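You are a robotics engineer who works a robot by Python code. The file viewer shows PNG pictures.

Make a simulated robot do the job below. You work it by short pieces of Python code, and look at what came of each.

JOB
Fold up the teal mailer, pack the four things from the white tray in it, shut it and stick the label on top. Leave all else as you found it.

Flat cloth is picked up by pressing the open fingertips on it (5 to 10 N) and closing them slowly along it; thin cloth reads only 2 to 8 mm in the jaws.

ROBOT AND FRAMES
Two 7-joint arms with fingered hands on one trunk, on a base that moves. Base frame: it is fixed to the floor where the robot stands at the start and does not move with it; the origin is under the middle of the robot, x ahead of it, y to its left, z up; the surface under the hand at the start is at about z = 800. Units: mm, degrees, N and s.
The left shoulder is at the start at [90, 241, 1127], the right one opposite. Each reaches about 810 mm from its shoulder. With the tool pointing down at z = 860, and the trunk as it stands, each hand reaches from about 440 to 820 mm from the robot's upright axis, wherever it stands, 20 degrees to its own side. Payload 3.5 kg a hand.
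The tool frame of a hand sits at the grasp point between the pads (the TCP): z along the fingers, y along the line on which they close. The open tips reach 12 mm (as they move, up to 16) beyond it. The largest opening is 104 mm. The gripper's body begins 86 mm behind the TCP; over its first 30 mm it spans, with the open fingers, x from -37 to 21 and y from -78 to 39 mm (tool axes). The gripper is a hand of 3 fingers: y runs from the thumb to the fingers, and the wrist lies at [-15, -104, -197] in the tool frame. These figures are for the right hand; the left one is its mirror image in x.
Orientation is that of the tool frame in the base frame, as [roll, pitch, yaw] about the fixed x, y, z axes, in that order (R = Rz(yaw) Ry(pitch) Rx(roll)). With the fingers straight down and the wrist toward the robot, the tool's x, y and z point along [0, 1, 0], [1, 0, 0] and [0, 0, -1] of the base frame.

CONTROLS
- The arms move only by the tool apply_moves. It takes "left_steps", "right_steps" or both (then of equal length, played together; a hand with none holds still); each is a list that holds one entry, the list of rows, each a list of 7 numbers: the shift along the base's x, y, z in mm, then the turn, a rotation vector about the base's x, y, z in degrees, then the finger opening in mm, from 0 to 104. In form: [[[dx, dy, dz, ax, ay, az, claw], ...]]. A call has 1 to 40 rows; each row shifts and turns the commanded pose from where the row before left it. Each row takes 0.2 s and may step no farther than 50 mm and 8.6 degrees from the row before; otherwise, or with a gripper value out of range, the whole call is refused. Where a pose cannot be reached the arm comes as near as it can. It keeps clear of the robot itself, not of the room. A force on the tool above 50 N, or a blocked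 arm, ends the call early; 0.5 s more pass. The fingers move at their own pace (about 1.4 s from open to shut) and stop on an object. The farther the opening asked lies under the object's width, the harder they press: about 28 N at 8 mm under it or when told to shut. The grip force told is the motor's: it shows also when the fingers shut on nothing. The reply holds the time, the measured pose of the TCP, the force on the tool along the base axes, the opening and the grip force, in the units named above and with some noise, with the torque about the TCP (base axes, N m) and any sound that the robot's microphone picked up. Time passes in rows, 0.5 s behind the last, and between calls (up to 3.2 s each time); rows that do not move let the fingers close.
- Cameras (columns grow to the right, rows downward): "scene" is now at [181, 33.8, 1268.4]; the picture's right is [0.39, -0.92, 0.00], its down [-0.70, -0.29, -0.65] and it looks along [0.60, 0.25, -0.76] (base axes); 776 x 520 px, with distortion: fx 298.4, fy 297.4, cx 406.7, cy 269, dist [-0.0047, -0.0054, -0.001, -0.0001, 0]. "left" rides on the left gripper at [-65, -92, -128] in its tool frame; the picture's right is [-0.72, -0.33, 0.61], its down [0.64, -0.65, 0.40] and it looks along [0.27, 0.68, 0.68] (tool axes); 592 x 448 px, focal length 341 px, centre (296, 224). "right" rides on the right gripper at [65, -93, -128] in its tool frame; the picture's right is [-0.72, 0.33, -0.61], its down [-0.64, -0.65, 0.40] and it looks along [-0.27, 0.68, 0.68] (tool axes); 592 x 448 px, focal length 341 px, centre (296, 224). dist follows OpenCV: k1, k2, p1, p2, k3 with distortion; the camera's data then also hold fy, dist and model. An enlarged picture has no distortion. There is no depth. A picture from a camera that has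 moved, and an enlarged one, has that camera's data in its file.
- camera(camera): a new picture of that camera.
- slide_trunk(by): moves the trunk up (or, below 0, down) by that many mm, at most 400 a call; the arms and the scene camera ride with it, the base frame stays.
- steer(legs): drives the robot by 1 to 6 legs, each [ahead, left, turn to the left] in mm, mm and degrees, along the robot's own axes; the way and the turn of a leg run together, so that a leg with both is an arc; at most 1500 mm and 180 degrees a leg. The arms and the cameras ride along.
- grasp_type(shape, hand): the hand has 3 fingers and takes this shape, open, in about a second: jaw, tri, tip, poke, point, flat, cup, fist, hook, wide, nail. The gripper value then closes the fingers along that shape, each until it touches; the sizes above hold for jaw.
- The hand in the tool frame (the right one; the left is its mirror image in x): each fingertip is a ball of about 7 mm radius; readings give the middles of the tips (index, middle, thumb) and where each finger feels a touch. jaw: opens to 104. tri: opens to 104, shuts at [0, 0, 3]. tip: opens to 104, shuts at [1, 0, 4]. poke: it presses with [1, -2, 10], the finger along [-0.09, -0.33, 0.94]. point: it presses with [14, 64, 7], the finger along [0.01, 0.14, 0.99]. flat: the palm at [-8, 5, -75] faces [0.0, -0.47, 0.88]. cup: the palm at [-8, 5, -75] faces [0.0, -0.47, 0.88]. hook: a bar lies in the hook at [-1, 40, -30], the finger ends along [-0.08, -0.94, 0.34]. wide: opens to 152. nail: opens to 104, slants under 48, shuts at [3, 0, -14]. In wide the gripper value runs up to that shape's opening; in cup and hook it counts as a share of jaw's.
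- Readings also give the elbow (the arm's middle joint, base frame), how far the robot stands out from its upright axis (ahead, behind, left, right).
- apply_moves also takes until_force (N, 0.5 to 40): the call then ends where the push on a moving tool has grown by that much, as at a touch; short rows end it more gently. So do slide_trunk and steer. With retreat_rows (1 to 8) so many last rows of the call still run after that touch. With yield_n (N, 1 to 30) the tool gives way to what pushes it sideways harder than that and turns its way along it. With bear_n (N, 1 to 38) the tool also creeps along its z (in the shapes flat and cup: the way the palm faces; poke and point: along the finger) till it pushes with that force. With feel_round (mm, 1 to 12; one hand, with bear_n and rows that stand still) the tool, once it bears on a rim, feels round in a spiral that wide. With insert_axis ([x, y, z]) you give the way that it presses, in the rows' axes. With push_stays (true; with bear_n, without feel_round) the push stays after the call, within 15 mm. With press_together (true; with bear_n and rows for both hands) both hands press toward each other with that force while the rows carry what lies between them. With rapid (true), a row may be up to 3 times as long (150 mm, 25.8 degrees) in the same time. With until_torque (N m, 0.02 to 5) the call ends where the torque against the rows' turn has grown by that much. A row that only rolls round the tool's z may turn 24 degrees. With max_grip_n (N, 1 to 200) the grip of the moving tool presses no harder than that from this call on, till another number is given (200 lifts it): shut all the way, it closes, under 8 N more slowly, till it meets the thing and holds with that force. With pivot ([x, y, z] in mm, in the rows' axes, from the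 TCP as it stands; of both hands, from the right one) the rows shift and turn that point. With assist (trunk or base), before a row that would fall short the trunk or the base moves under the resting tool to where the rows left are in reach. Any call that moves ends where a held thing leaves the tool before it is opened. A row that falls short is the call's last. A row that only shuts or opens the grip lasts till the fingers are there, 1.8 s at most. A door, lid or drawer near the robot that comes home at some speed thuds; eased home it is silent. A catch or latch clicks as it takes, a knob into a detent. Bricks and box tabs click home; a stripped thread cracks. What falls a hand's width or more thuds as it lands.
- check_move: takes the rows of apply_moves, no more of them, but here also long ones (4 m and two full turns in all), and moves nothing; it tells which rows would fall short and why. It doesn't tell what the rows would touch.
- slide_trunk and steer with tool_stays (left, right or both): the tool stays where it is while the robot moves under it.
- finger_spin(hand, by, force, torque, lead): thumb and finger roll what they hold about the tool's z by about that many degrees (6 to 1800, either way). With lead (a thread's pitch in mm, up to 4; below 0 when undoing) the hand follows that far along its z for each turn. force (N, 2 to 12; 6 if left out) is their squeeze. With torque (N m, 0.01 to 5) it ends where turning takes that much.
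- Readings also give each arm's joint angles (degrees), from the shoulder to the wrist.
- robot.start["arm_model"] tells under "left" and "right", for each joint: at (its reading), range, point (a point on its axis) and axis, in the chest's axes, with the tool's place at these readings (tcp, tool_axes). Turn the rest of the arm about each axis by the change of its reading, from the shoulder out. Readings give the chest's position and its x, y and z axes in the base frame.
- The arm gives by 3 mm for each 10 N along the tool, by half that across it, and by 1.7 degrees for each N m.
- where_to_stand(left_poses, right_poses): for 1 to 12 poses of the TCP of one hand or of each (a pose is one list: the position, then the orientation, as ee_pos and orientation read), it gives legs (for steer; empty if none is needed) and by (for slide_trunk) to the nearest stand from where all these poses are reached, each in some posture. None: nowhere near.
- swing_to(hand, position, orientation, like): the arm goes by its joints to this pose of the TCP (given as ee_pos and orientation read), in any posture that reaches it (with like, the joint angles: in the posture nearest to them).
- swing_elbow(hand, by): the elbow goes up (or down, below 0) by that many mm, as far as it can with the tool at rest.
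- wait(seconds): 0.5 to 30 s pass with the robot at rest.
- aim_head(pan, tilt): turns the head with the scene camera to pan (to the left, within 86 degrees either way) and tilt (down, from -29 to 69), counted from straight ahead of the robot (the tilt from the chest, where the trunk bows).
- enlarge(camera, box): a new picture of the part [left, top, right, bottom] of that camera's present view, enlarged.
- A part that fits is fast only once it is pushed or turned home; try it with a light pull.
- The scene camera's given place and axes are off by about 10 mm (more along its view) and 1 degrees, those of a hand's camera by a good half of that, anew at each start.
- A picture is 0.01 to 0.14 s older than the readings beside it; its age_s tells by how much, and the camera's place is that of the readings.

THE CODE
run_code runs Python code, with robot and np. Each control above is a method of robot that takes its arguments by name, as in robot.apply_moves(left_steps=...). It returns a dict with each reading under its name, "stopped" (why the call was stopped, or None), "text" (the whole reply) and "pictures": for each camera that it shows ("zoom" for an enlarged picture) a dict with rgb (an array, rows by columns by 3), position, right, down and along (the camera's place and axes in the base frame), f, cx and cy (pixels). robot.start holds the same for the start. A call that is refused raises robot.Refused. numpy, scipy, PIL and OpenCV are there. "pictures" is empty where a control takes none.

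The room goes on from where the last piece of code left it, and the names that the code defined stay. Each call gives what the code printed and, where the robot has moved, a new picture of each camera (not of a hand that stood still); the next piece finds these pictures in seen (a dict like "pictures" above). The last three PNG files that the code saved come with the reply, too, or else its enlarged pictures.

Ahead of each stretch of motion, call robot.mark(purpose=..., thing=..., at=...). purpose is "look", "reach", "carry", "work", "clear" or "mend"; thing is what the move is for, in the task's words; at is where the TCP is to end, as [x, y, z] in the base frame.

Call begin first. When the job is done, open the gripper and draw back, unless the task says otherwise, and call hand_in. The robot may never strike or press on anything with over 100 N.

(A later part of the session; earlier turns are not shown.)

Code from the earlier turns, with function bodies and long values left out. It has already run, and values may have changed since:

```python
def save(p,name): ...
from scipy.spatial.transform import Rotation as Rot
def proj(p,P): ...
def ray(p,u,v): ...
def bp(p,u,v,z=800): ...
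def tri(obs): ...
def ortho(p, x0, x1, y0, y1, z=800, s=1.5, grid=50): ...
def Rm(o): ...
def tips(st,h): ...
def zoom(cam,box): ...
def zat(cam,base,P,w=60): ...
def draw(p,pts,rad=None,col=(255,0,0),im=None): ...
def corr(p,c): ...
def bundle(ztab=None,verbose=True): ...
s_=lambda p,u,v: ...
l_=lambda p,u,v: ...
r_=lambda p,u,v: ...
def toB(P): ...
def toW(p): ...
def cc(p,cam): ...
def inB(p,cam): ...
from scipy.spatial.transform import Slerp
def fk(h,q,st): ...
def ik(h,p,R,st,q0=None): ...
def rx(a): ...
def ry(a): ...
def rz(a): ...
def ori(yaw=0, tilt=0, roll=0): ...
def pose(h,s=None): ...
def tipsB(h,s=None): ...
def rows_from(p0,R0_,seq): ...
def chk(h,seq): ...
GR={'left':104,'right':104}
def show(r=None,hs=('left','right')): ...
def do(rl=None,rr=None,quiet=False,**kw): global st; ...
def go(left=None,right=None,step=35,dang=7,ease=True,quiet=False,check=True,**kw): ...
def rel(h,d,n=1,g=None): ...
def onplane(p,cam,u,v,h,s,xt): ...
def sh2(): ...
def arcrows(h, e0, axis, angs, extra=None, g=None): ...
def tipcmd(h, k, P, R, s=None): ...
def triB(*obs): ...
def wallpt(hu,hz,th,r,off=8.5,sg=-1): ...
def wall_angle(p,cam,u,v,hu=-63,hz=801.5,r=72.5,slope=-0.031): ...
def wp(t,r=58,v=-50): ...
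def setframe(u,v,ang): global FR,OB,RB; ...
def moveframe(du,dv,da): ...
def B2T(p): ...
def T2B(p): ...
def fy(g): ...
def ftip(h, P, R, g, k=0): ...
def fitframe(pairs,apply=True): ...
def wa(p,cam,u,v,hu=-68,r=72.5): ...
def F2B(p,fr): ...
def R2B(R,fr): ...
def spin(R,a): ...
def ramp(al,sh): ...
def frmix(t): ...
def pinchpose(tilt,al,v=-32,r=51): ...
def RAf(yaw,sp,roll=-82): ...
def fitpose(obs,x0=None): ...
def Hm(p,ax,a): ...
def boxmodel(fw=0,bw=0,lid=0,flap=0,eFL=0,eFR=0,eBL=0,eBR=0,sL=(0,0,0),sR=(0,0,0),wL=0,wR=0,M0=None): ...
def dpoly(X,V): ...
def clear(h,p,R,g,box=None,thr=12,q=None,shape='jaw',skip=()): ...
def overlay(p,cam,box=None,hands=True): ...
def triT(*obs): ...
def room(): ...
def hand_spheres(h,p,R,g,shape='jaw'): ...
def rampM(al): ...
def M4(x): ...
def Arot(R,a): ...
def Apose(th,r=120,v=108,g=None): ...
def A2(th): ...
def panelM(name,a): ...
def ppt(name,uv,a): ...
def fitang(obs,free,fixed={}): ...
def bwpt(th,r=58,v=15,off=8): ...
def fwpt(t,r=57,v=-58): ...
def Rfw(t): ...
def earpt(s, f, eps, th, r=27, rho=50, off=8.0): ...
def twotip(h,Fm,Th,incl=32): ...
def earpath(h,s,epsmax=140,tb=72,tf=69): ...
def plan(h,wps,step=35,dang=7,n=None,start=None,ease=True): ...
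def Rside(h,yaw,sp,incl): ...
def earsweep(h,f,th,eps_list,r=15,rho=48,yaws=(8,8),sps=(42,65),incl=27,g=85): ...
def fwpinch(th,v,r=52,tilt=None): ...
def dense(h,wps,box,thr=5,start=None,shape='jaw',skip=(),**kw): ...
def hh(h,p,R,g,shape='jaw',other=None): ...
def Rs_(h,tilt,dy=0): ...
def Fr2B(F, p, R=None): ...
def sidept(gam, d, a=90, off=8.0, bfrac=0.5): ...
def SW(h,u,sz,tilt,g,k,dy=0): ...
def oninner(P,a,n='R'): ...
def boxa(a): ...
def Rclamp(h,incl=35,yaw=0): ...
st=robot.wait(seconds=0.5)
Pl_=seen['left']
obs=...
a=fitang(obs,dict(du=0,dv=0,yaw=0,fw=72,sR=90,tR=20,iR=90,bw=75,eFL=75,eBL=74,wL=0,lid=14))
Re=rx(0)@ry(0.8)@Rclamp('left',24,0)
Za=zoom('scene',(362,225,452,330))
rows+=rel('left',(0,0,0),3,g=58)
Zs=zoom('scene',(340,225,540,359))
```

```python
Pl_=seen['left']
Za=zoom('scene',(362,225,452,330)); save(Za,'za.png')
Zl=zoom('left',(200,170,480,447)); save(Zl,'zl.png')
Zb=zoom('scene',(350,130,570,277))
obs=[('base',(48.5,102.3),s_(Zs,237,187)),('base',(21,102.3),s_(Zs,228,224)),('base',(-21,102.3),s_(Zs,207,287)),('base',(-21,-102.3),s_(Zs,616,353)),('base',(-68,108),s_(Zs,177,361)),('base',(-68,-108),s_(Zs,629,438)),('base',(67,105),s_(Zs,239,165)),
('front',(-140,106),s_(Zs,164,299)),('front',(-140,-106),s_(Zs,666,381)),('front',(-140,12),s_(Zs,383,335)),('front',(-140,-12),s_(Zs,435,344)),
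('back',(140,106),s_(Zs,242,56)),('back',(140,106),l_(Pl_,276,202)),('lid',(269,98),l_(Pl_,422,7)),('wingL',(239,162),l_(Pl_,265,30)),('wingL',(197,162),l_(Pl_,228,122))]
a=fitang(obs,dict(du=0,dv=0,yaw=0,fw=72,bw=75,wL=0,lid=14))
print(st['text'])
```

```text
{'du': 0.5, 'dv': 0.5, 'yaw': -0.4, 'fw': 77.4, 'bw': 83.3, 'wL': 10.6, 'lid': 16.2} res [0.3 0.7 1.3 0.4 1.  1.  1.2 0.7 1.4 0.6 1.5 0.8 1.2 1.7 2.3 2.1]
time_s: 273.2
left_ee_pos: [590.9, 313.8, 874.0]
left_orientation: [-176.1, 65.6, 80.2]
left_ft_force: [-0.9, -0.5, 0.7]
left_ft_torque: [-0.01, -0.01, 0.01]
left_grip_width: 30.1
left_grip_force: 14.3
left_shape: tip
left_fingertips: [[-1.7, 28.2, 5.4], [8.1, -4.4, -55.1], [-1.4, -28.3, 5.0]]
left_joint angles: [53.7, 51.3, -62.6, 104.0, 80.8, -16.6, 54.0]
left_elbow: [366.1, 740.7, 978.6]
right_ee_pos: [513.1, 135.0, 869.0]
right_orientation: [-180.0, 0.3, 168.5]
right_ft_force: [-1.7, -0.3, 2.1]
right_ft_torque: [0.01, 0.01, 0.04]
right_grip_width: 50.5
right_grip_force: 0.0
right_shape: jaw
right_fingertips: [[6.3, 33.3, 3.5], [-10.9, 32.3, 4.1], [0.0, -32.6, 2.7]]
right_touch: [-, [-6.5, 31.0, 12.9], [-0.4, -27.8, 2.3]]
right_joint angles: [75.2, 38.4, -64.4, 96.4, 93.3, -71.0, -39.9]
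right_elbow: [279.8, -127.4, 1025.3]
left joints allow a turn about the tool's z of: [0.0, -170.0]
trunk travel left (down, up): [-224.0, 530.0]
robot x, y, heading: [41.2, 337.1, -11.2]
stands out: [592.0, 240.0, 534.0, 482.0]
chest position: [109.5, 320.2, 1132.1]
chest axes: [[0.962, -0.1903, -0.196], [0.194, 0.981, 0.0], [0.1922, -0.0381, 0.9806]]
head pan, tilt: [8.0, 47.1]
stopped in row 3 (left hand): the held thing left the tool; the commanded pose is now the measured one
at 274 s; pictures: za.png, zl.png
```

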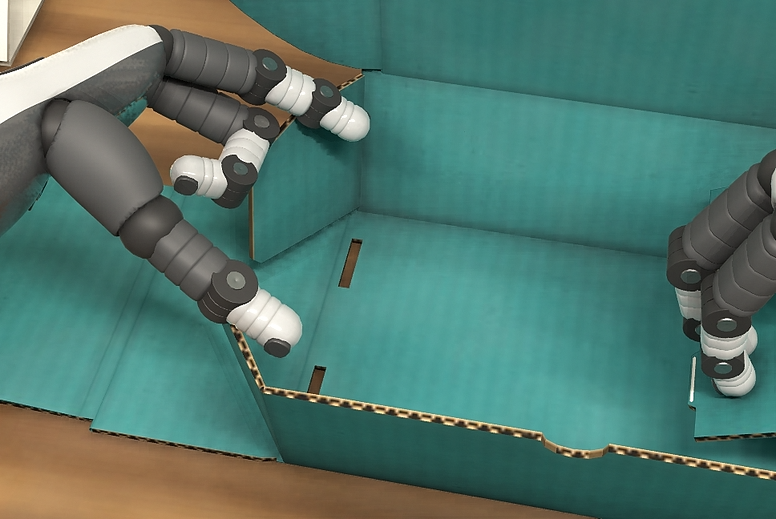

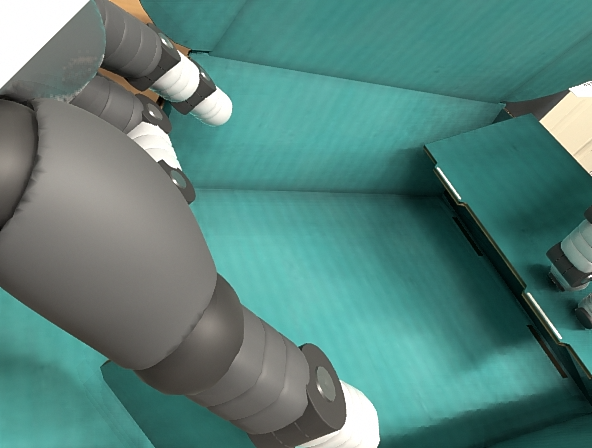

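```python
moveframe(a['du'],a['dv'],a['yaw']); GR['left']=85; GR['right']=51
show()
h='right'
W=[SW(h,-36,(119.5,866),0,51,2,dy=2),SW(h,-36,(119.5,862),-5,51,2,dy=2),SW(h,-36,(119.5,857),-9,47,2,dy=2)]
for p,R,g in W: print(p.round(1),g,(p+R@np.array([0,fy(g),3.8])).round(1),hh(h,p,R,g))
robot.mark(purpose="work",thing="right side wall: swing the inner wall down inside",at=[float(x) for x in toW(W[-1][0])])
DG=4
go(right=W,step=4,dang=2,until_force=7,max_grip_n=5)
Zs=zoom('scene',(420,210,620,344)); save(Zs,'zs.png')
```

```text
frame [-32.1 -19.3  -2.1]
STOPPED: stopped in row 3 (left hand): the held thing left the tool; the commanded pose is now the measured one
left tcp [ -4.6 107.5 874. ] z [-0.0, -0.91, -0.41] y [1.0, 0.01, -0.03] F [-0.8 -0.7  0.7] w 30.1 g 14.3 tips [[23.6, 102.1, 872.5], [-9.1, 161.0, 889.5], [-32.8, 102.1, 874.0]]
right tcp [-37.1 -84.8 869. ] z [0.01, 0.0, -1.0] y [-0.04, 1.0, -0.0] F [-1.6 -0.7  2.1] w 50.5 g 0.0 tips [[-44.8, -51.8, 865.5], [-27.5, -52.1, 865.0], [-35.7, -117.4, 866.3]]
  > right_touch: [-, [-6.5, 31.0, 12.9], [-0.4, -27.8, 2.3]]
  > left joints allow a turn about the tool's z of: [0.0, -170.0]
  > stopped in row 3 (left hand): the held thing left the tool; the commanded pose is now the measured one
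[-37.2 -86.1 868.7] 51 [-38.3 -53.3 864.9] (128, 'mid2', 'thumb0')
[-37.2 -86.  861.8] 51 [-38.3 -53.7 855.1] (123, 'mid2', 'thumb0')
[-37.1 -88.1 854.8] 47 [-38.1 -58.3 846.2] (123, 'mid2', 'thumb0')
STOPPED: stopped in row 5 (right hand): the force on the tool changed by as much as was asked; the commanded pose now lies on the row's line, as far along as the tool got
right tcp [-35.6 -84.5 865.2] z [0.0, -0.09, -1.0] y [-0.03, 1.0, -0.09] F [-0.7 -0.9  2. ] w 47.0 g 5.4 tips [[-42.5, -55.4, 858.4], [-26.3, -53.8, 859.9], [-34.1, -117.0, 864.9]]
  > left_touch: [-, [18.3, 34.6, -24.8], [7.2, -49.8, -14.7]]
  > right_touch: [[8.5, 31.0, 11.4], [-6.8, 29.8, 11.9], [0.7, -26.2, 3.3]]
  > right joints allow a turn about the tool's z of: [190.0, -140.0]
  > stopped in row 5 (right hand): the force on the tool changed by as much as was asked; the commanded pose now lies on the row's line, as far along as the tool got
at 276 s; pictures: scene, right, left, zs.png
```

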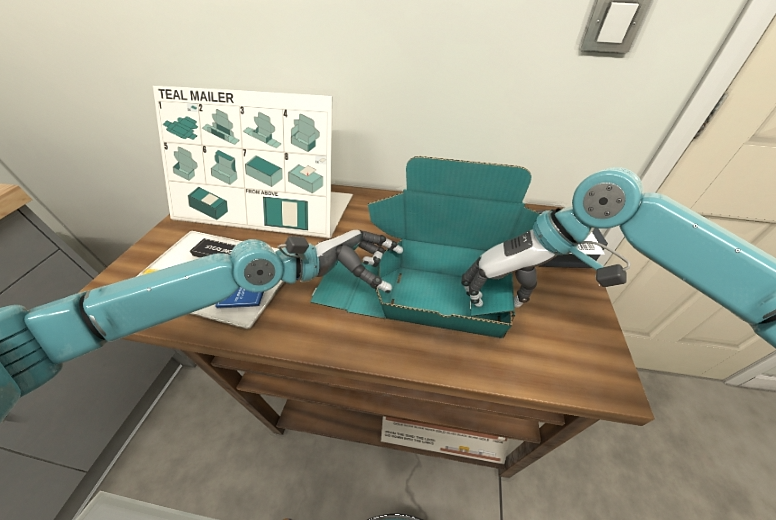

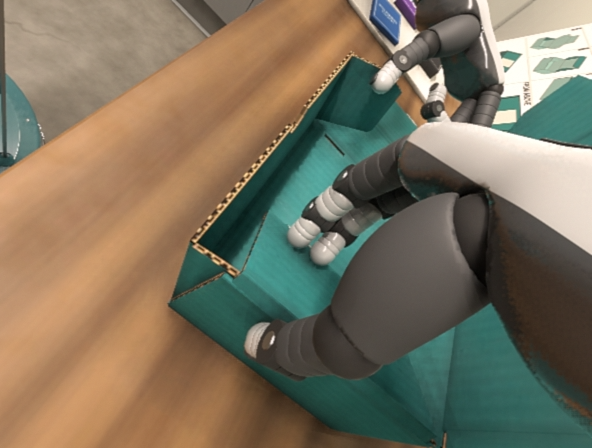

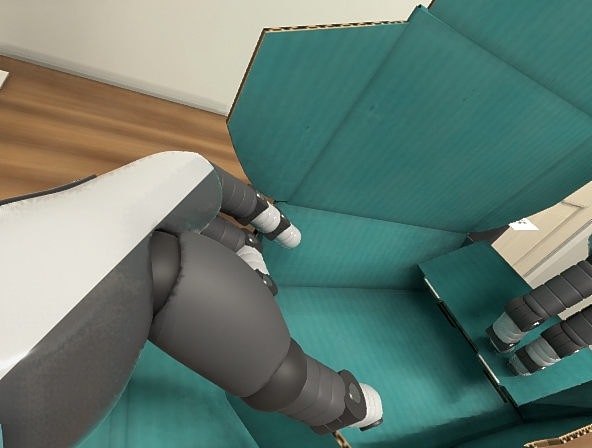

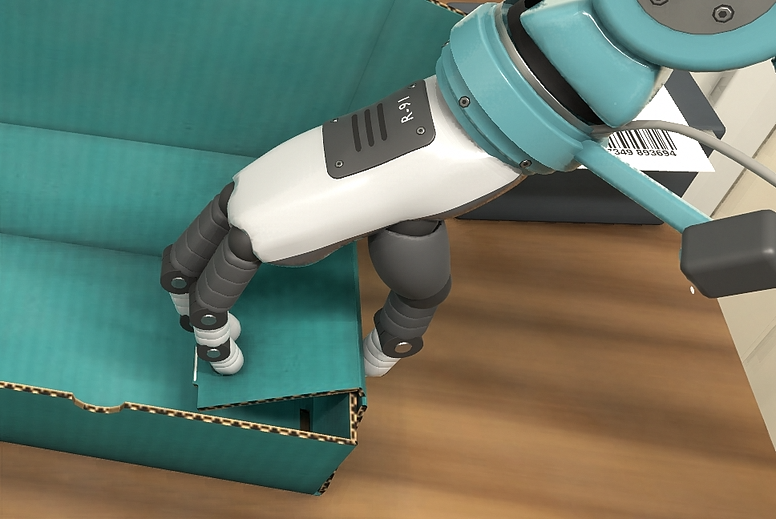

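```python
GR['right']=47
pl,Rl=pose('left'); Rv=ori(0,6); sl=Slerp([0,1],Rot.from_matrix([Rl,Rv]))
Wl=[(pl+[-3,2,17],Rl,80),(np.array([-35,98,906.]),sl(0.4).as_matrix(),80),(np.array([-68,64,897.]),Rv,80)]
box=boxmodel(fw=76,bw=82,lid=16,eFL=65,eBL=60,eBR=90,eFR=92,wL=10,sR=(90,20,98))
print(dense('left',Wl[1:],box,thr=12,start=Wl[0][:2]),hh('left',*Wl[-1]))
robot.mark(purpose="mend",thing="front wall of the teal mailer: pinch it and hold it upright",at=[float(x) for x in toW((-76,62,855))])
DG=16
go(left=Wl,step=28,dang=7)
st=robot.grasp_type(shape='jaw',hand='left'); GR['left']=104; show()
Zs=zoom('scene',(340,225,540,359)); save(Zs,'zs.png')
```

```text
{'eBL:mid': (5, [-11.0, 109.0, 894.0])} (72, 'idx0', 'mid2')
left tcp [-68.8  62.1 896.7] z [0.1, -0.0, -0.99] y [0.99, 0.0, 0.1] F [ 0.5  0.2 -0.5] w 80.8 g 0.1 tips [[-21.3, 62.5, 897.8], [-77.7, 70.6, 943.2], [-116.3, 61.6, 889.3]]
  > right_touch: [-, [-7.6, 29.7, 10.9], [-0.2, -26.0, 2.7]]
  > left joints allow a turn about the tool's z of: [250.0, -80.0]
left tcp [-68.9  62.3 896.9] z [0.1, -0.0, -0.99] y [0.99, 0.0, 0.1] F [-0.7  0.6 -0.3] w 100.1 g 0.0 tips [[-12.6, 56.9, 899.1], [-17.1, 72.7, 898.3], [-129.6, 62.2, 888.5]]
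right tcp [-35.6 -83.3 865.1] z [0.01, -0.1, -0.99] y [-0.03, 0.99, -0.1] F [0.  0.  2.7] w 48.5 g 1.1 tips [[-42.8, -52.7, 858.4], [-26.2, -52.6, 859.4], [-33.9, -115.9, 865.0]]
  > right_touch: [-, [-7.0, 30.2, 11.7], [0.5, -25.9, 3.5]]
at 280 s; pictures: scene, left, zs.png
```

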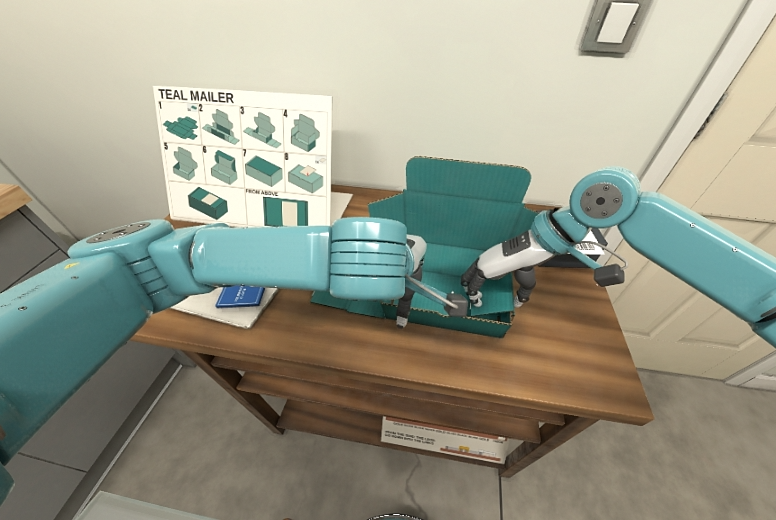

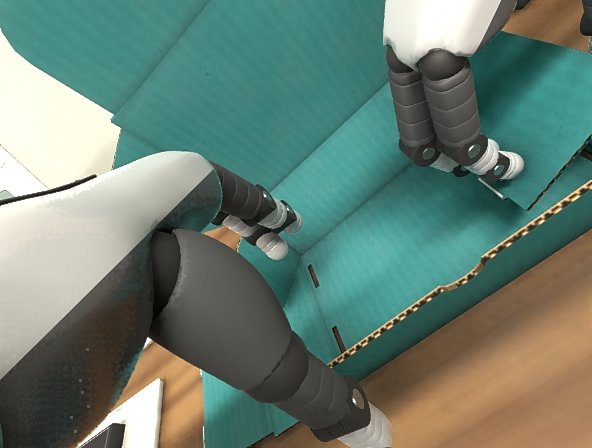

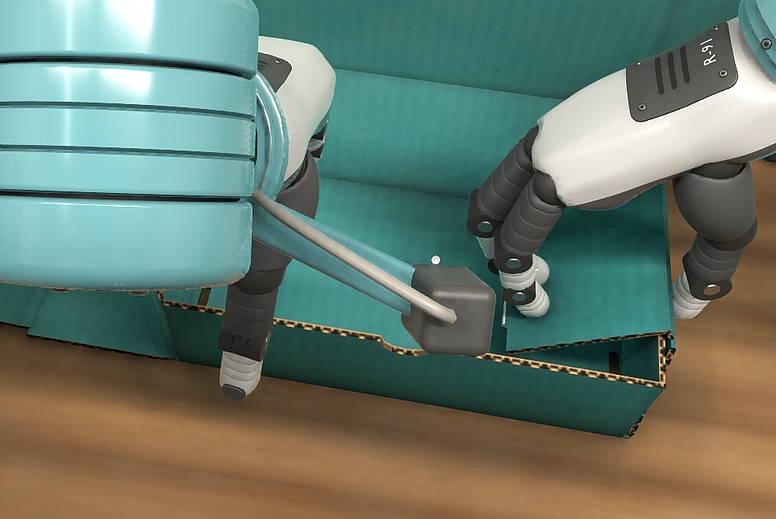

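```python
Pl_=seen['left']
obs=[('base',(48.5,102.3),l_(Pl_,310,266)),('base',(21,102.3),l_(Pl_,317,287)),('base',(-21,102.3),l_(Pl_,335,327)),('base',(-21,102.3),s_(Zs,205,288)),('base',(-21,-102.3),s_(Zs,614,352)),('base',(-68,108),s_(Zs,176,360)),('base',(-68,-108),s_(Zs,627,437)),('base',(67,105),l_(Pl_,300,255)),
('front',(-140,106),s_(Zs,163,302)),('front',(-140,-106),s_(Zs,664,383)),('front',(-140,12),s_(Zs,381,338)),('front',(-140,12),l_(Pl_,441,289)),('front',(-140,-12),l_(Pl_,481,262)),
('lid',(269,98),l_(Pl_,112,121)),('back',(140,0),s_(Zs,430,82))]
a=fitang(obs[:-1],dict(du=0,dv=0,yaw=0,fw=76,bw=81),dict(lid=16))
moveframe(a['du'],a['dv'],a['yaw'])
uw=-68-52/np.tan(np.radians(a['fw'])); print(uw)
go(left=[(np.array([uw+3,62,875.]),Rv,60),(np.array([uw+3,62,855.]),Rv,26),(np.array([uw+3,62,855.]),Rv,0)],step=22,quiet=True,max_grip_n=200)
do(rel('left',(0,0,0),2,g=0),None)
```

```text
{'du': 1.5, 'dv': 1.9, 'yaw': 0.2, 'fw': 75.8, 'bw': 80.5} res [1.6 3.1 0.9 2.6 1.2 2.1 0.8 4.2 1.3 0.2 1.7 0.9 2.9 3.5]
frame [-30.6 -17.5  -1.9]
-81.15802284994973
left tcp [-78.3  62.6 854.3] z [0.1, -0.0, -0.99] y [0.99, -0.0, 0.1] F [-0.7  0.2  0.1] w 2.2 g 28.3 tips [[-74.4, 56.7, 851.8], [-73.3, 72.6, 851.1], [-85.3, 63.4, 851.8]]
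  > left_mean force: [0.03, 0.61, -0.33]
  > left_touch: [[-5.8, -0.1, 3.7], [10.6, -0.4, 3.2], [-0.3, -3.5, 1.2]]
  > right_mean force: [-0.27, -0.18, 2.29]
  > right_touch: [-, [-7.0, 29.9, 11.7], [0.1, -26.7, 2.3]]
  > left joints allow a turn about the tool's z of: [250.0, -80.0]
at 284 s; pictures: scene, left
```

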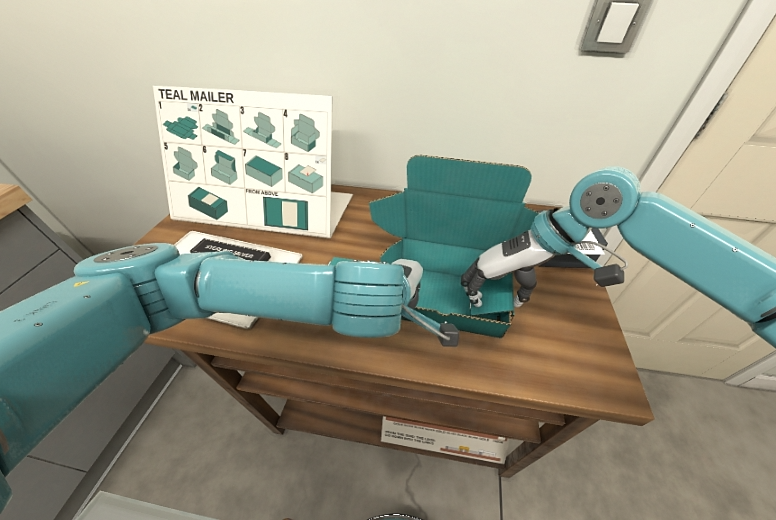

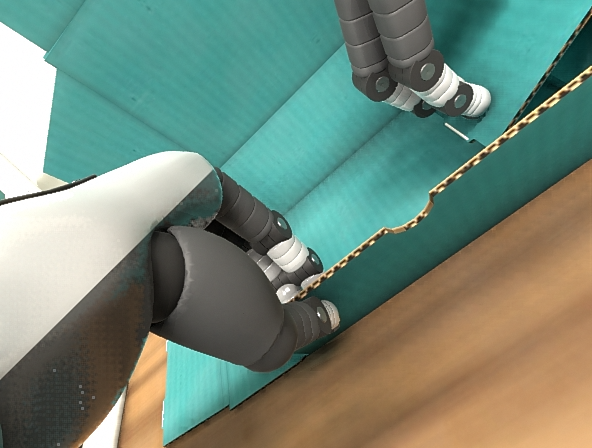

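```python
robot.mark(purpose="work",thing="front wall: hold it upright and the box down",at=[float(x) for x in toW((-65,62,854))])
rows=rel('left',(0,0,-3),1)+rel('left',(0,0,0),3)+rel('left',(13,0,1),5)+rel('left',(0,0,0),3)
do(rows,None,bear_n=18,push_stays=True); show(hs=('right',))
Zs=zoom('scene',(420,210,620,344)); save(Zs,'zs.png')
Zb=zoom('scene',(350,130,570,277)); save(Zb,'zb.png')
```

```text
left tcp [-64.6  62.2 853.6] z [0.11, -0.01, -0.99] y [0.99, -0.0, 0.11] F [-2.9  2.  16.6] w 2.4 g 28.4 tips [[-61.1, 55.7, 851.8], [-60.1, 72.3, 851.7], [-71.6, 62.9, 851.0]]
  > left_mean force: [-2.36, 2.77, 16.88]
  > left_still pressing with: 18
  > left_touch: [[-5.2, 0.3, 2.0], [10.3, -0.1, 2.5], [-0.4, -2.5, 2.1]]
  > right_mean force: [0.08, -1.29, 0.97]
  > right_touch: [-, [-6.6, 29.0, 12.0], [-1.1, -26.4, 1.5]]
  > left joints allow a turn about the tool's z of: [240.0, -80.0]
right tcp [-39.2 -86.1 866.1] z [0.01, -0.11, -0.99] y [-0.03, 0.99, -0.11] F [ 0.3 -0.7  1.7] w 48.6 g 0.5 tips [[-46.3, -55.5, 859.3], [-29.7, -55.5, 860.3], [-37.6, -118.7, 866.2]]
  > left_mean force: [-2.36, 2.77, 16.88]
  > left_still pressing with: 18
  > left_touch: [[-5.2, 0.3, 2.0], [10.3, -0.1, 2.5], [-0.4, -2.5, 2.1]]
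  > right_mean force: [0.08, -1.29, 0.97]
  > right_touch: [-, [-6.6, 29.0, 12.0], [-1.1, -26.4, 1.5]]
  > left joints allow a turn about the tool's z of: [240.0, -80.0]
at 287 s; pictures: scene, left, zs.png, zb.png
```

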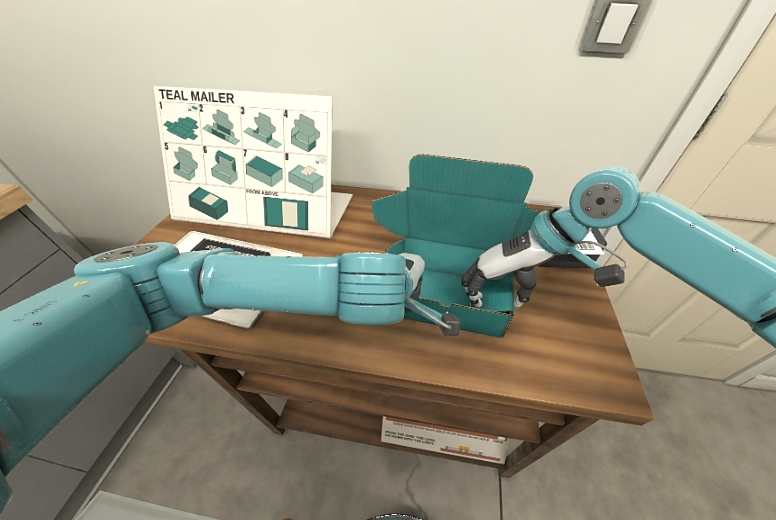

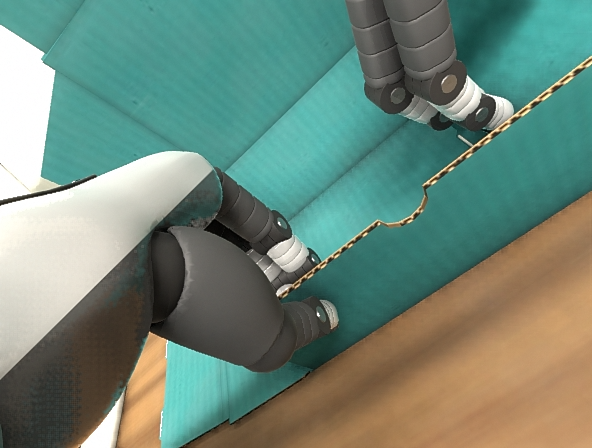

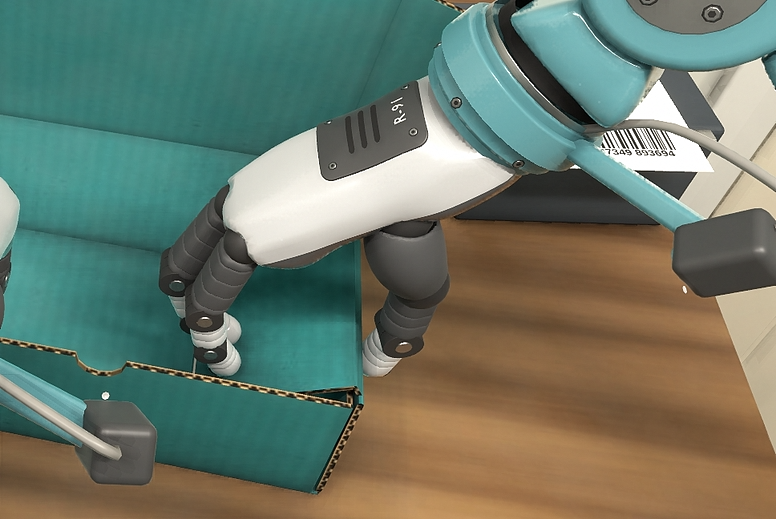

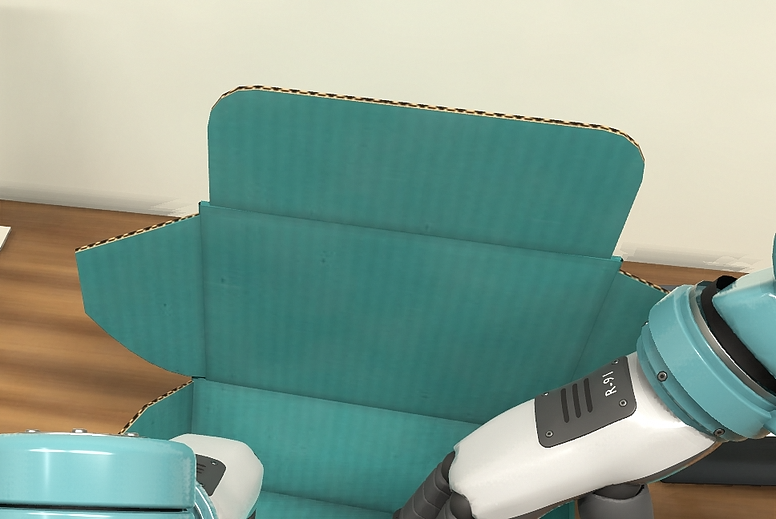

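```python
Pl_=seen['left']
obs=[('base',(-68,108),l_(Pl_,308,374)),('base',(-68,182),l_(Pl_,230,424)),('base',(-68,-108),s_(Zs,317,492)),('base',(67,105),s_(Zb,191,483)),
('front',(-140,-106),s_(Zs,352,406)),('front',(-140,12),s_(Zs,76,355)),('front',(-140,-12),s_(Zs,127,364)),('front',(-140,12),l_(Pl_,379,221)),('front',(-140,-12),l_(Pl_,426,186)),
('lid',(269,98),l_(Pl_,42,60)),('lid',(269,98),s_(Zb,201,203)),('lid',(269,-98),s_(Zb,622,258)),('back',(140,106),s_(Zb,193,378)),('sideR',(-68,-182),s_(Zs,360,405))]
a=fitang([o for i,o in enumerate(obs) if i!=3],dict(du=0,dv=0,yaw=0,fw=88,bw=81,lid=16,sR=90))
```

```text
{'du': 3.5, 'dv': -2.2, 'yaw': -2.2, 'fw': 88.7, 'bw': 83.2, 'lid': 14.2, 'sR': 89.2} res [3.1 2.5 0.8 0.2 1.7 1.  2.5 1.7 4.9 1.  0.9 0.8 1. ]
at 287 s; pictures: none, as the robot has not moved
```

```python
moveframe(a['du'],a['dv'],a['yaw']); show(hs=('right',)); GR['right']=48
W=[SW(h,-36,(119,860),-8,48,2,dy=3),SW(h,-36,(119,853),-10,45,2,dy=2),SW(h,-36,(118.5,850),-10,36,2,dy=1)]
for p,R,g in W: print(p.round(1),g,(p+R@np.array([0,fy(g),3.8])).round(1),hh(h,p,R,g))
robot.mark(purpose="work",thing="right side wall: swing the inner wall down inside",at=[float(x) for x in toW(W[-1][0])])
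DG=4
go(right=W,step=4,dang=2,until_force=10,max_grip_n=6)
Zs=zoom('scene',(420,210,620,344)); save(Zs,'zs.png')
```

```text
frame [-27.1 -19.8  -4.1]
right tcp [-39.4 -85.5 866.1] z [0.01, -0.11, -0.99] y [-0.07, 0.99, -0.11] F [ 0.3 -0.6  1.7] w 48.6 g 0.5 tips [[-47.7, -55.2, 859.3], [-31.1, -54.5, 860.3], [-36.6, -118.0, 866.2]]
  > left_mean force: [-2.36, 2.77, 16.88]
  > left_still pressing with: 18
  > left_touch: [[-5.2, 0.3, 2.0], [10.3, -0.1, 2.5], [-0.4, -2.5, 2.1]]
  > right_mean force: [0.08, -1.29, 0.97]
  > right_touch: [-, [-6.6, 29.0, 12.0], [-1.1, -26.4, 1.5]]
  > left joints allow a turn about the tool's z of: [240.0, -80.0]
[-37.7 -87.1 858.2] 48 [-39.3 -56.7 850.1] (71, 'mid2', 'idx2')
[-37.1 -88.6 850.4] 45 [-38.1 -59.9 841.5] (73, 'mid2', 'idx2')
[-36.5 -92.5 848.2] 36 [-36.9 -68.3 840. ] (79, 'mid2', 'idx2')
right tcp [-37.  -92.1 847.6] z [0.0, -0.18, -0.98] y [-0.02, 0.98, -0.18] F [-0.6 -2.8  2.6] w 36.2 g 3.3 tips [[-44.1, -70.4, 840.9], [-26.9, -69.7, 840.7], [-36.5, -116.1, 849.0]]
  > left_still pressing with: 18
  > left_touch: [[-6.1, -0.4, 2.9], [9.9, -0.3, 2.2], [-0.9, -3.1, 2.2]]
  > right_touch: [[5.9, 19.5, 7.8], [-9.6, 21.3, 11.5], [0.1, -18.2, 1.9]]
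  > right joints allow a turn about the tool's z of: [190.0, -140.0]
at 289 s; pictures: scene, right, zs.png
```

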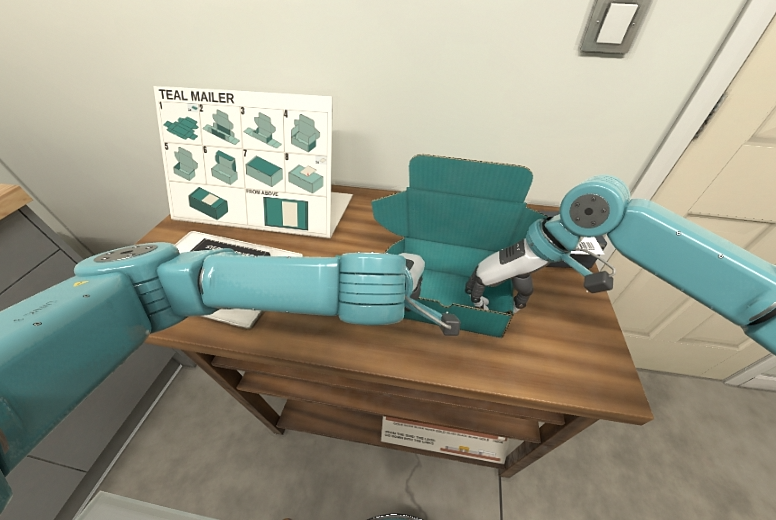

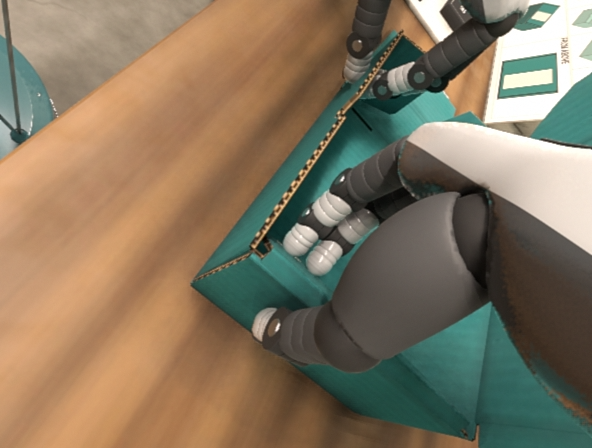

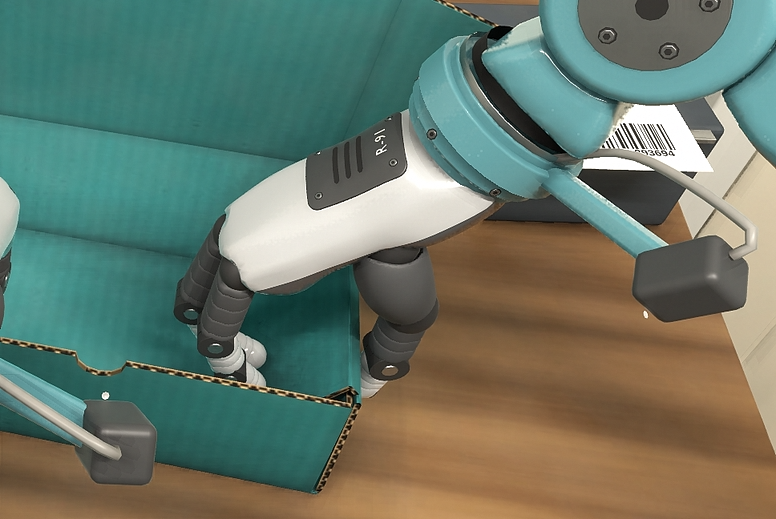

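```python
W=[SW(h,-36,(117,848.5),-8,25,2,dy=0),SW(h,-36,(117,847.5),-5,14,2),SW(h,-36,(117,846.5),-1,6,2)]
for p,R,g in W: print(p.round(1),g,(p+R@np.array([0,fy(g),3.8])).round(1))
DG=4
go(right=W,step=4,dang=2,until_force=15,max_grip_n=14)
Zl=zoom('left',(400,40,591,200)); save(Zl,'zl.png')
Zs=zoom('scene',(440,230,560,340)); save(Zs,'zs.png')
```

```text
[-36.  -96.4 848.3] 25 [-36.  -77.3 841.8]
[ -36.  -101.9  848.9] 14 [-36.  -88.  843.9]
[ -36.  -106.1  849. ] 6 [-36.  -95.8 845. ]
right tcp [ -37.1 -103.   850.3] z [-0.0, -0.01, -1.0] y [0.0, 1.0, -0.01] F [0.3 7.5 0.5] w 26.7 g 13.8 tips [[-42.5, -82.0, 846.4], [-27.0, -81.2, 846.5], [-36.8, -118.3, 847.4]]
  > left_still pressing with: 18
  > left_touch: [[-6.2, -0.3, 1.7], [9.9, 0.2, 2.0], [-0.7, -3.0, 1.6]]
  > right_touch: [[6.0, 17.2, 5.6], [-12.1, 17.7, 8.6], [0.1, -8.6, 0.6]]
  > right joints allow a turn about the tool's z of: [180.0, -140.0]
at 291 s; pictures: scene, right, zl.png, zs.png
```

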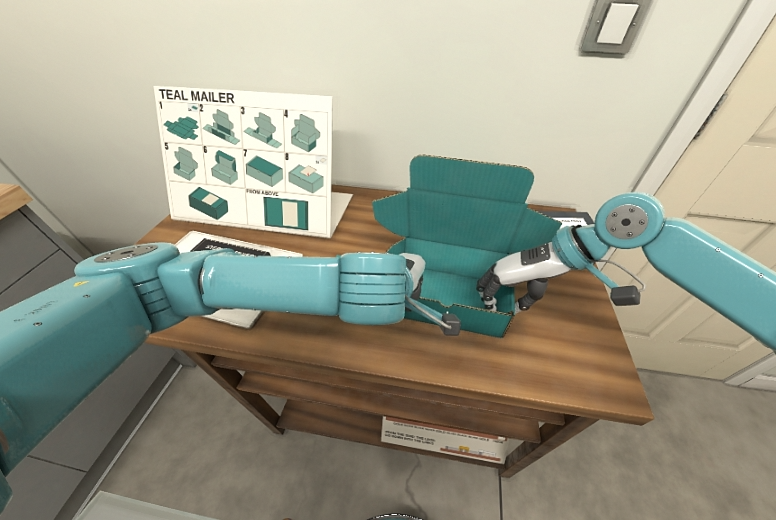

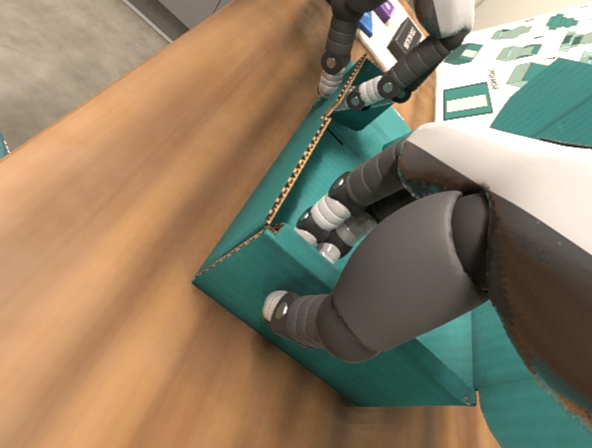

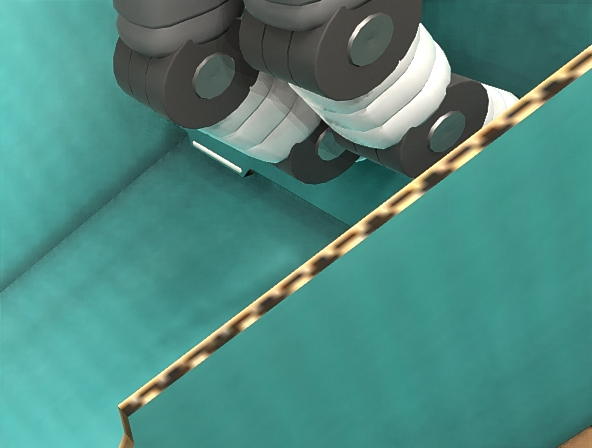

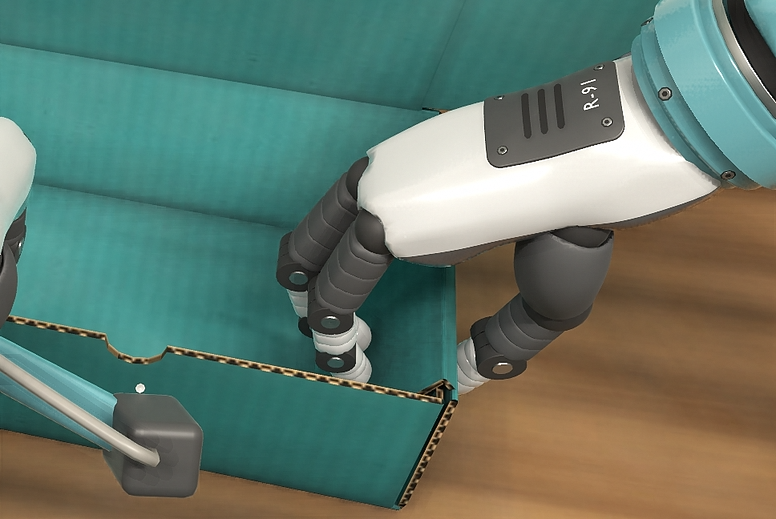

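```python
Zr=zoom('right',(235,195,325,263)); save(Zr,'zr.png')
Zr2=zoom('right',(420,360,510,428)); save(Zr2,'zr2.png')
Zs2=zoom('scene',(495,300,531,326)); save(Zs2,'zs2.png')
q=inB(Zl,'left')
for uv in [(195,144),(241,171)]:
    o,d=ray(q,*uv)
    print([ (o+d*(z-o[2])/d[2]).round(1).tolist() for z in (803,808,813,818)])
```

```text
[[60.1, -75.7, 803.0], [53.7, -73.7, 808.0], [47.3, -71.7, 813.0], [40.8, -69.8, 818.0]]
[[39.5, -75.7, 803.0], [33.7, -73.8, 808.0], [27.8, -71.8, 813.0], [22.0, -69.8, 818.0]]
at 291 s; pictures: zr.png, zr2.png, zs2.png
```

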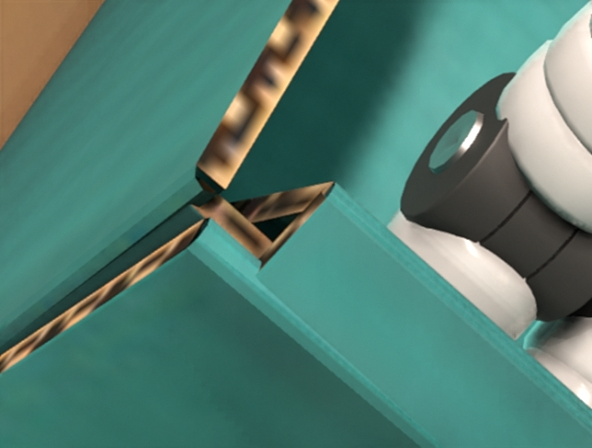

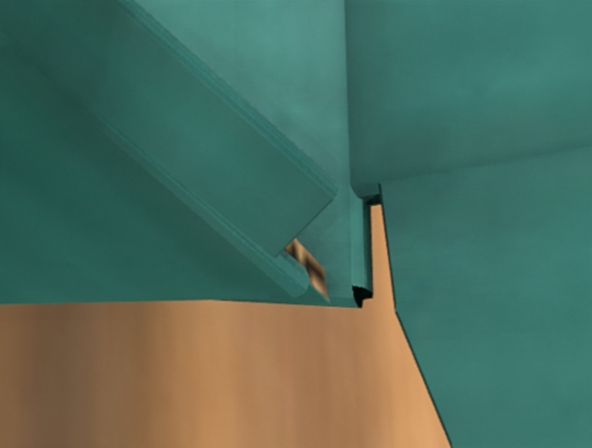

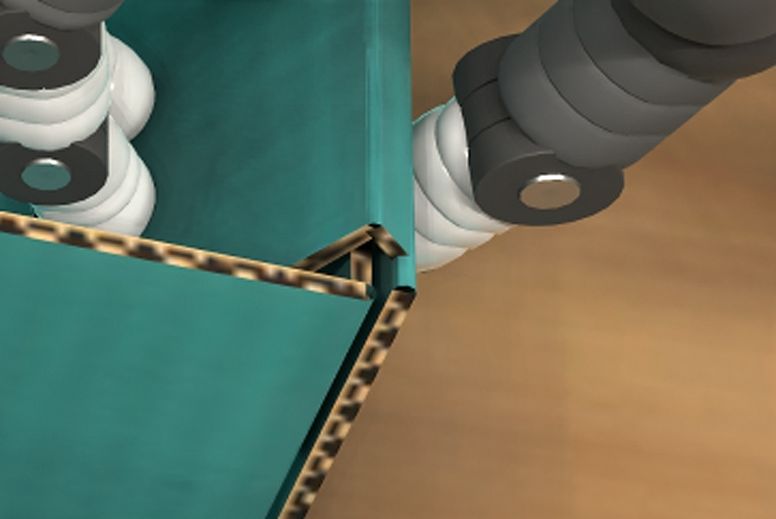

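```python
W=[SW(h,-36.5,(117,846),-8,19,2),SW(h,-36.5,(117,844),-13,13,2),SW(h,-36.5,(117,842),-15,7,2)]
W=[(p,R,0) for p,R,g in W]
for p,R,g in W: print(p.round(1),hh(h,p,R,10))
GR['right']=0
go(right=W,step=3,dang=2,until_force=22,max_grip_n=18)
Zr=zoom('right',(200,195,340,301)); save(Zr,'zr.png')
Zs2=zoom('scene',(470,270,540,330)); save(Zs2,'zs2.png')
Zl=zoom('left',(400,40,591,200)); save(Zl,'zl.png')
```

```text
[-36.5 -99.4 846.3] (89, 'palm0', 'idx3')
[ -36.5 -102.4  843.4] (84, 'palm0', 'idx3')
[ -36.5 -105.3  841.7] (84, 'palm0', 'idx3')
right tcp [-37.3 -98.2 849.8] z [0.01, -0.22, -0.97] y [-0.0, 0.97, -0.22] F [-1.8 12.4 15.8] w 24.5 g 18.0 tips [[-42.6, -82.2, 842.4], [-25.8, -80.4, 843.7], [-38.0, -117.4, 850.9]]
  > left_still pressing with: 18
  > left_touch: [[-6.5, 0.1, 1.8], [9.8, -0.1, 2.0], [-0.5, -3.0, 2.3]]
  > right_touch: [[9.2, 16.1, 8.7], [-11.6, 16.5, 10.7], [-0.2, -14.1, 2.2]]
  > right joints allow a turn about the tool's z of: [190.0, -140.0]
at 293 s; pictures: scene, right, zr.png, zs2.png, zl.png
```

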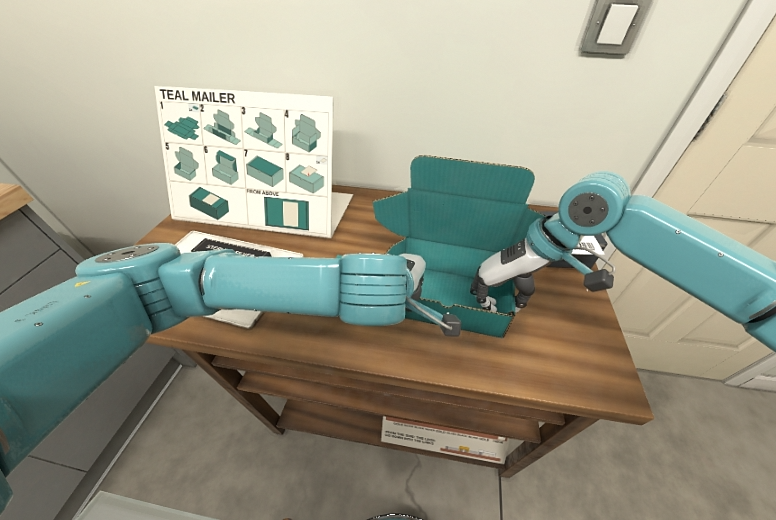

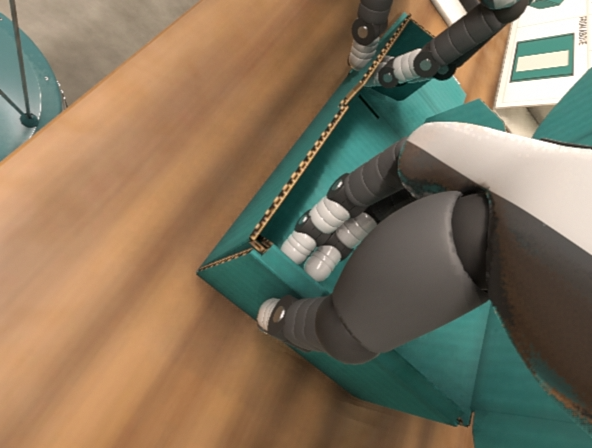

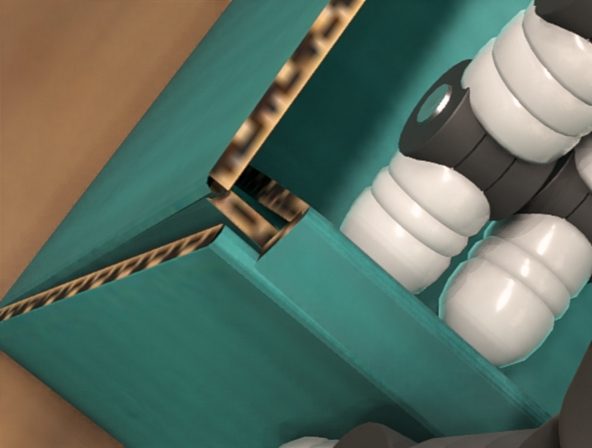

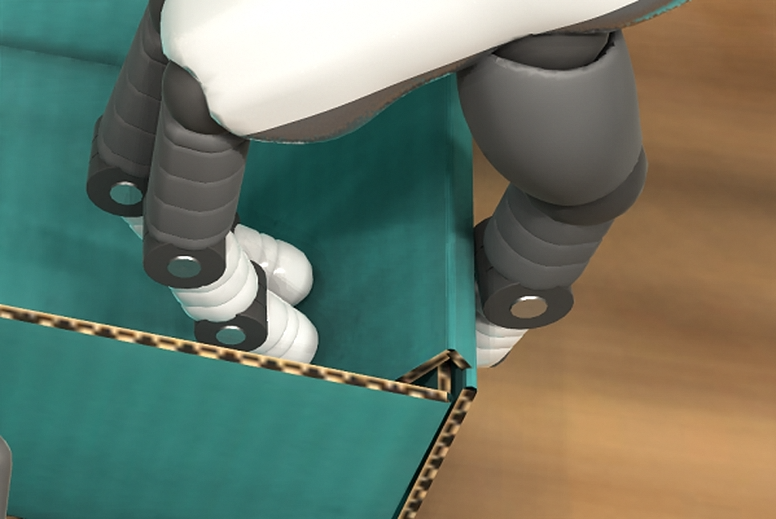

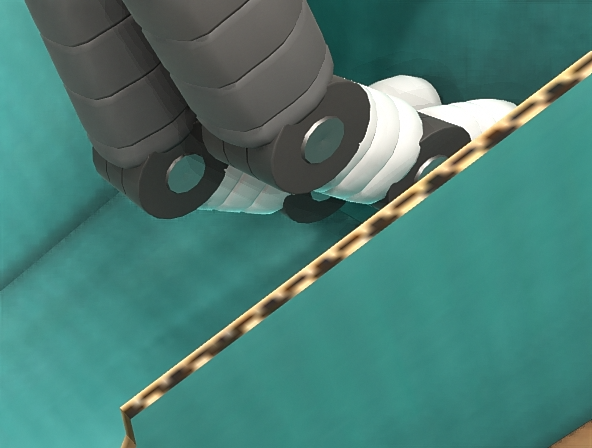

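```python
cmdR=(W[-1][0].copy(),W[-1][1].copy())
def TI(h,T,I,down=(0,0,-1.),k=0):
    # pose from thumb centre T and finger centre I (B frame); k=0 index, 1 middle
    T=np.array(T,float);I=np.array(I,float); sx=1 if h=='right' else -1; xo=(6 if k==0 else -11)*sx
    D=np.linalg.norm(I-T); L=np.sqrt(D*D-xo*xo); g=L-15.2
    y=(I-T)/D; z=np.array(down,float); z=z-y*(z@y); z/=np.linalg.norm(z); x=np.cross(y,z)
    R=np.c_[x,y,z]@Rot.from_rotvec([0,0,np.arctan2(xo,L)]).as_matrix()
    return (ftip(h,T,R,g,2),R,float(g))
def sp3(h,u,sz): return np.array([u,(1 if h=='left' else -1)*sz[0],sz[1]])
h='right'
up_=[TI(h,sp3(h,-36,(118,858)),sp3(h,-42,sidept(238,38,bfrac=.27))),
     TI(h,sp3(h,-28,(118.5,874)),sp3(h,-42,sidept(222,38,bfrac=.3))),
     TI(h,sp3(h,-18,(116,889)),sp3(h,-42,sidept(210,38,bfrac=.33))),
     TI(h,sp3(h,-10,(107,891)),sp3(h,-42,sidept(210,37,bfrac=.33)))]
fin=[TI(h,sp3(h,-10,(105.5,882.5)),sp3(h,-44,sidept(g_,d,bfrac=90/(g_-90))),down=(0,-dn,-1)) for g_,d,dn in ((212,35,0),(235,34,0.1),(255,31,0.15),(270,29,0.2))]
for (p,R,g),ga,bb in zip(up_+fin,(238,222,210,210,212,235,255,270),(40,40,40,40,90,90,90,90)):
    box=boxmodel(fw=89,bw=86,lid=14,eFL=65,eBL=60,eBR=90,eFR=90,sR=(90,bb,ga-90-bb))
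    print(ga,p.round(),round(g,1),'z',R[:,2].round(2),'y',R[:,1].round(2),clear(h,p,R,g,box,6,skip=('eFR','eBR')),hh(h,p,R,g))
print(robot.check_move(right_steps=[rows_from(*cmdR,up_+fin)])['text'])
```

```text
238 [-36. -97. 857.] 25.8 z [ 0.  -0.2 -1. ] y [-0.   1.  -0.2] {'sideR:thumb0': 1, 'innerR:idx0': -1, 'innerR:mid0': -1} (84, 'mid2', 'idx2')
222 [-32. -93. 870.] 36.1 z [ 0.1 -0.3 -1. ] y [-0.2  0.9 -0.3] {'sideR:thumb0': 2, 'stripR:thumb0': 2, 'innerR:idx0': -1, 'innerR:mid0': 1} (72, 'palm0', 'palm0')
210 [-28. -90. 881.] 42.8 z [ 0.2 -0.3 -0.9] y [-0.3  0.9 -0.4] {'innerR:idx0': -1, 'innerR:mid0': 2} (61, 'palm0', 'palm0')
210 [-24. -85. 882.] 39.7 z [ 0.3 -0.3 -0.9] y [-0.5  0.8 -0.4] {'stripR:thumb0': 3, 'innerR:idx0': -1, 'innerR:mid0': 4, 'innerR:thumb0': 3} (57, 'palm0', 'palm0')
212 [-25. -84. 875.] 38.5 z [ 0.2 -0.3 -0.9] y [-0.5  0.8 -0.4] {'sideR:thumb0': 0, 'stripR:thumb0': -1, 'innerR:idx0': -1, 'innerR:mid0': 5, 'innerR:thumb0': 0} (61, 'palm0', 'palm0')
235 [-26. -88. 869.] 39.0 z [ 0.4 -0.4 -0.8] y [-0.5  0.6 -0.6] {'front:idx2': -5, 'front:mid2': 5, 'sideR:thumb0': 0, 'stripR:thumb0': -1, 'innerR:idx0': -1, 'innerR:thumb0': 0} (52, 'palm0', 'palm0')
255 [-27. -92. 866.] 37.3 z [ 0.5 -0.5 -0.7] y [-0.6  0.5 -0.7] {'front:idx2': -10, 'front:mid2': -8, 'sideR:thumb0': 0, 'stripR:thumb0': -1, 'innerR:idx0': -1, 'innerR:thumb0': 0} (55, 'palm1', 'palm0')
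270 [-27. -96. 865.] 35.8 z [ 0.6 -0.5 -0.7] y [-0.6  0.3 -0.7] {'front:idx2': -8, 'front:mid2': -8, 'sideR:idx0': 6, 'sideR:thumb0': 0, 'stripR:thumb0': -1, 'innerR:idx0': 0, 'innerR:thumb0': 0} (54, 'palm3', 'palm1')
every row is in reach
right fingertips at the last pose, as now bent (base frame): [[510.0, 121.0, 849.0], [522.0, 133.0, 847.0], [533.0, 108.0, 875.0]]
at 293 s; pictures: scene
```

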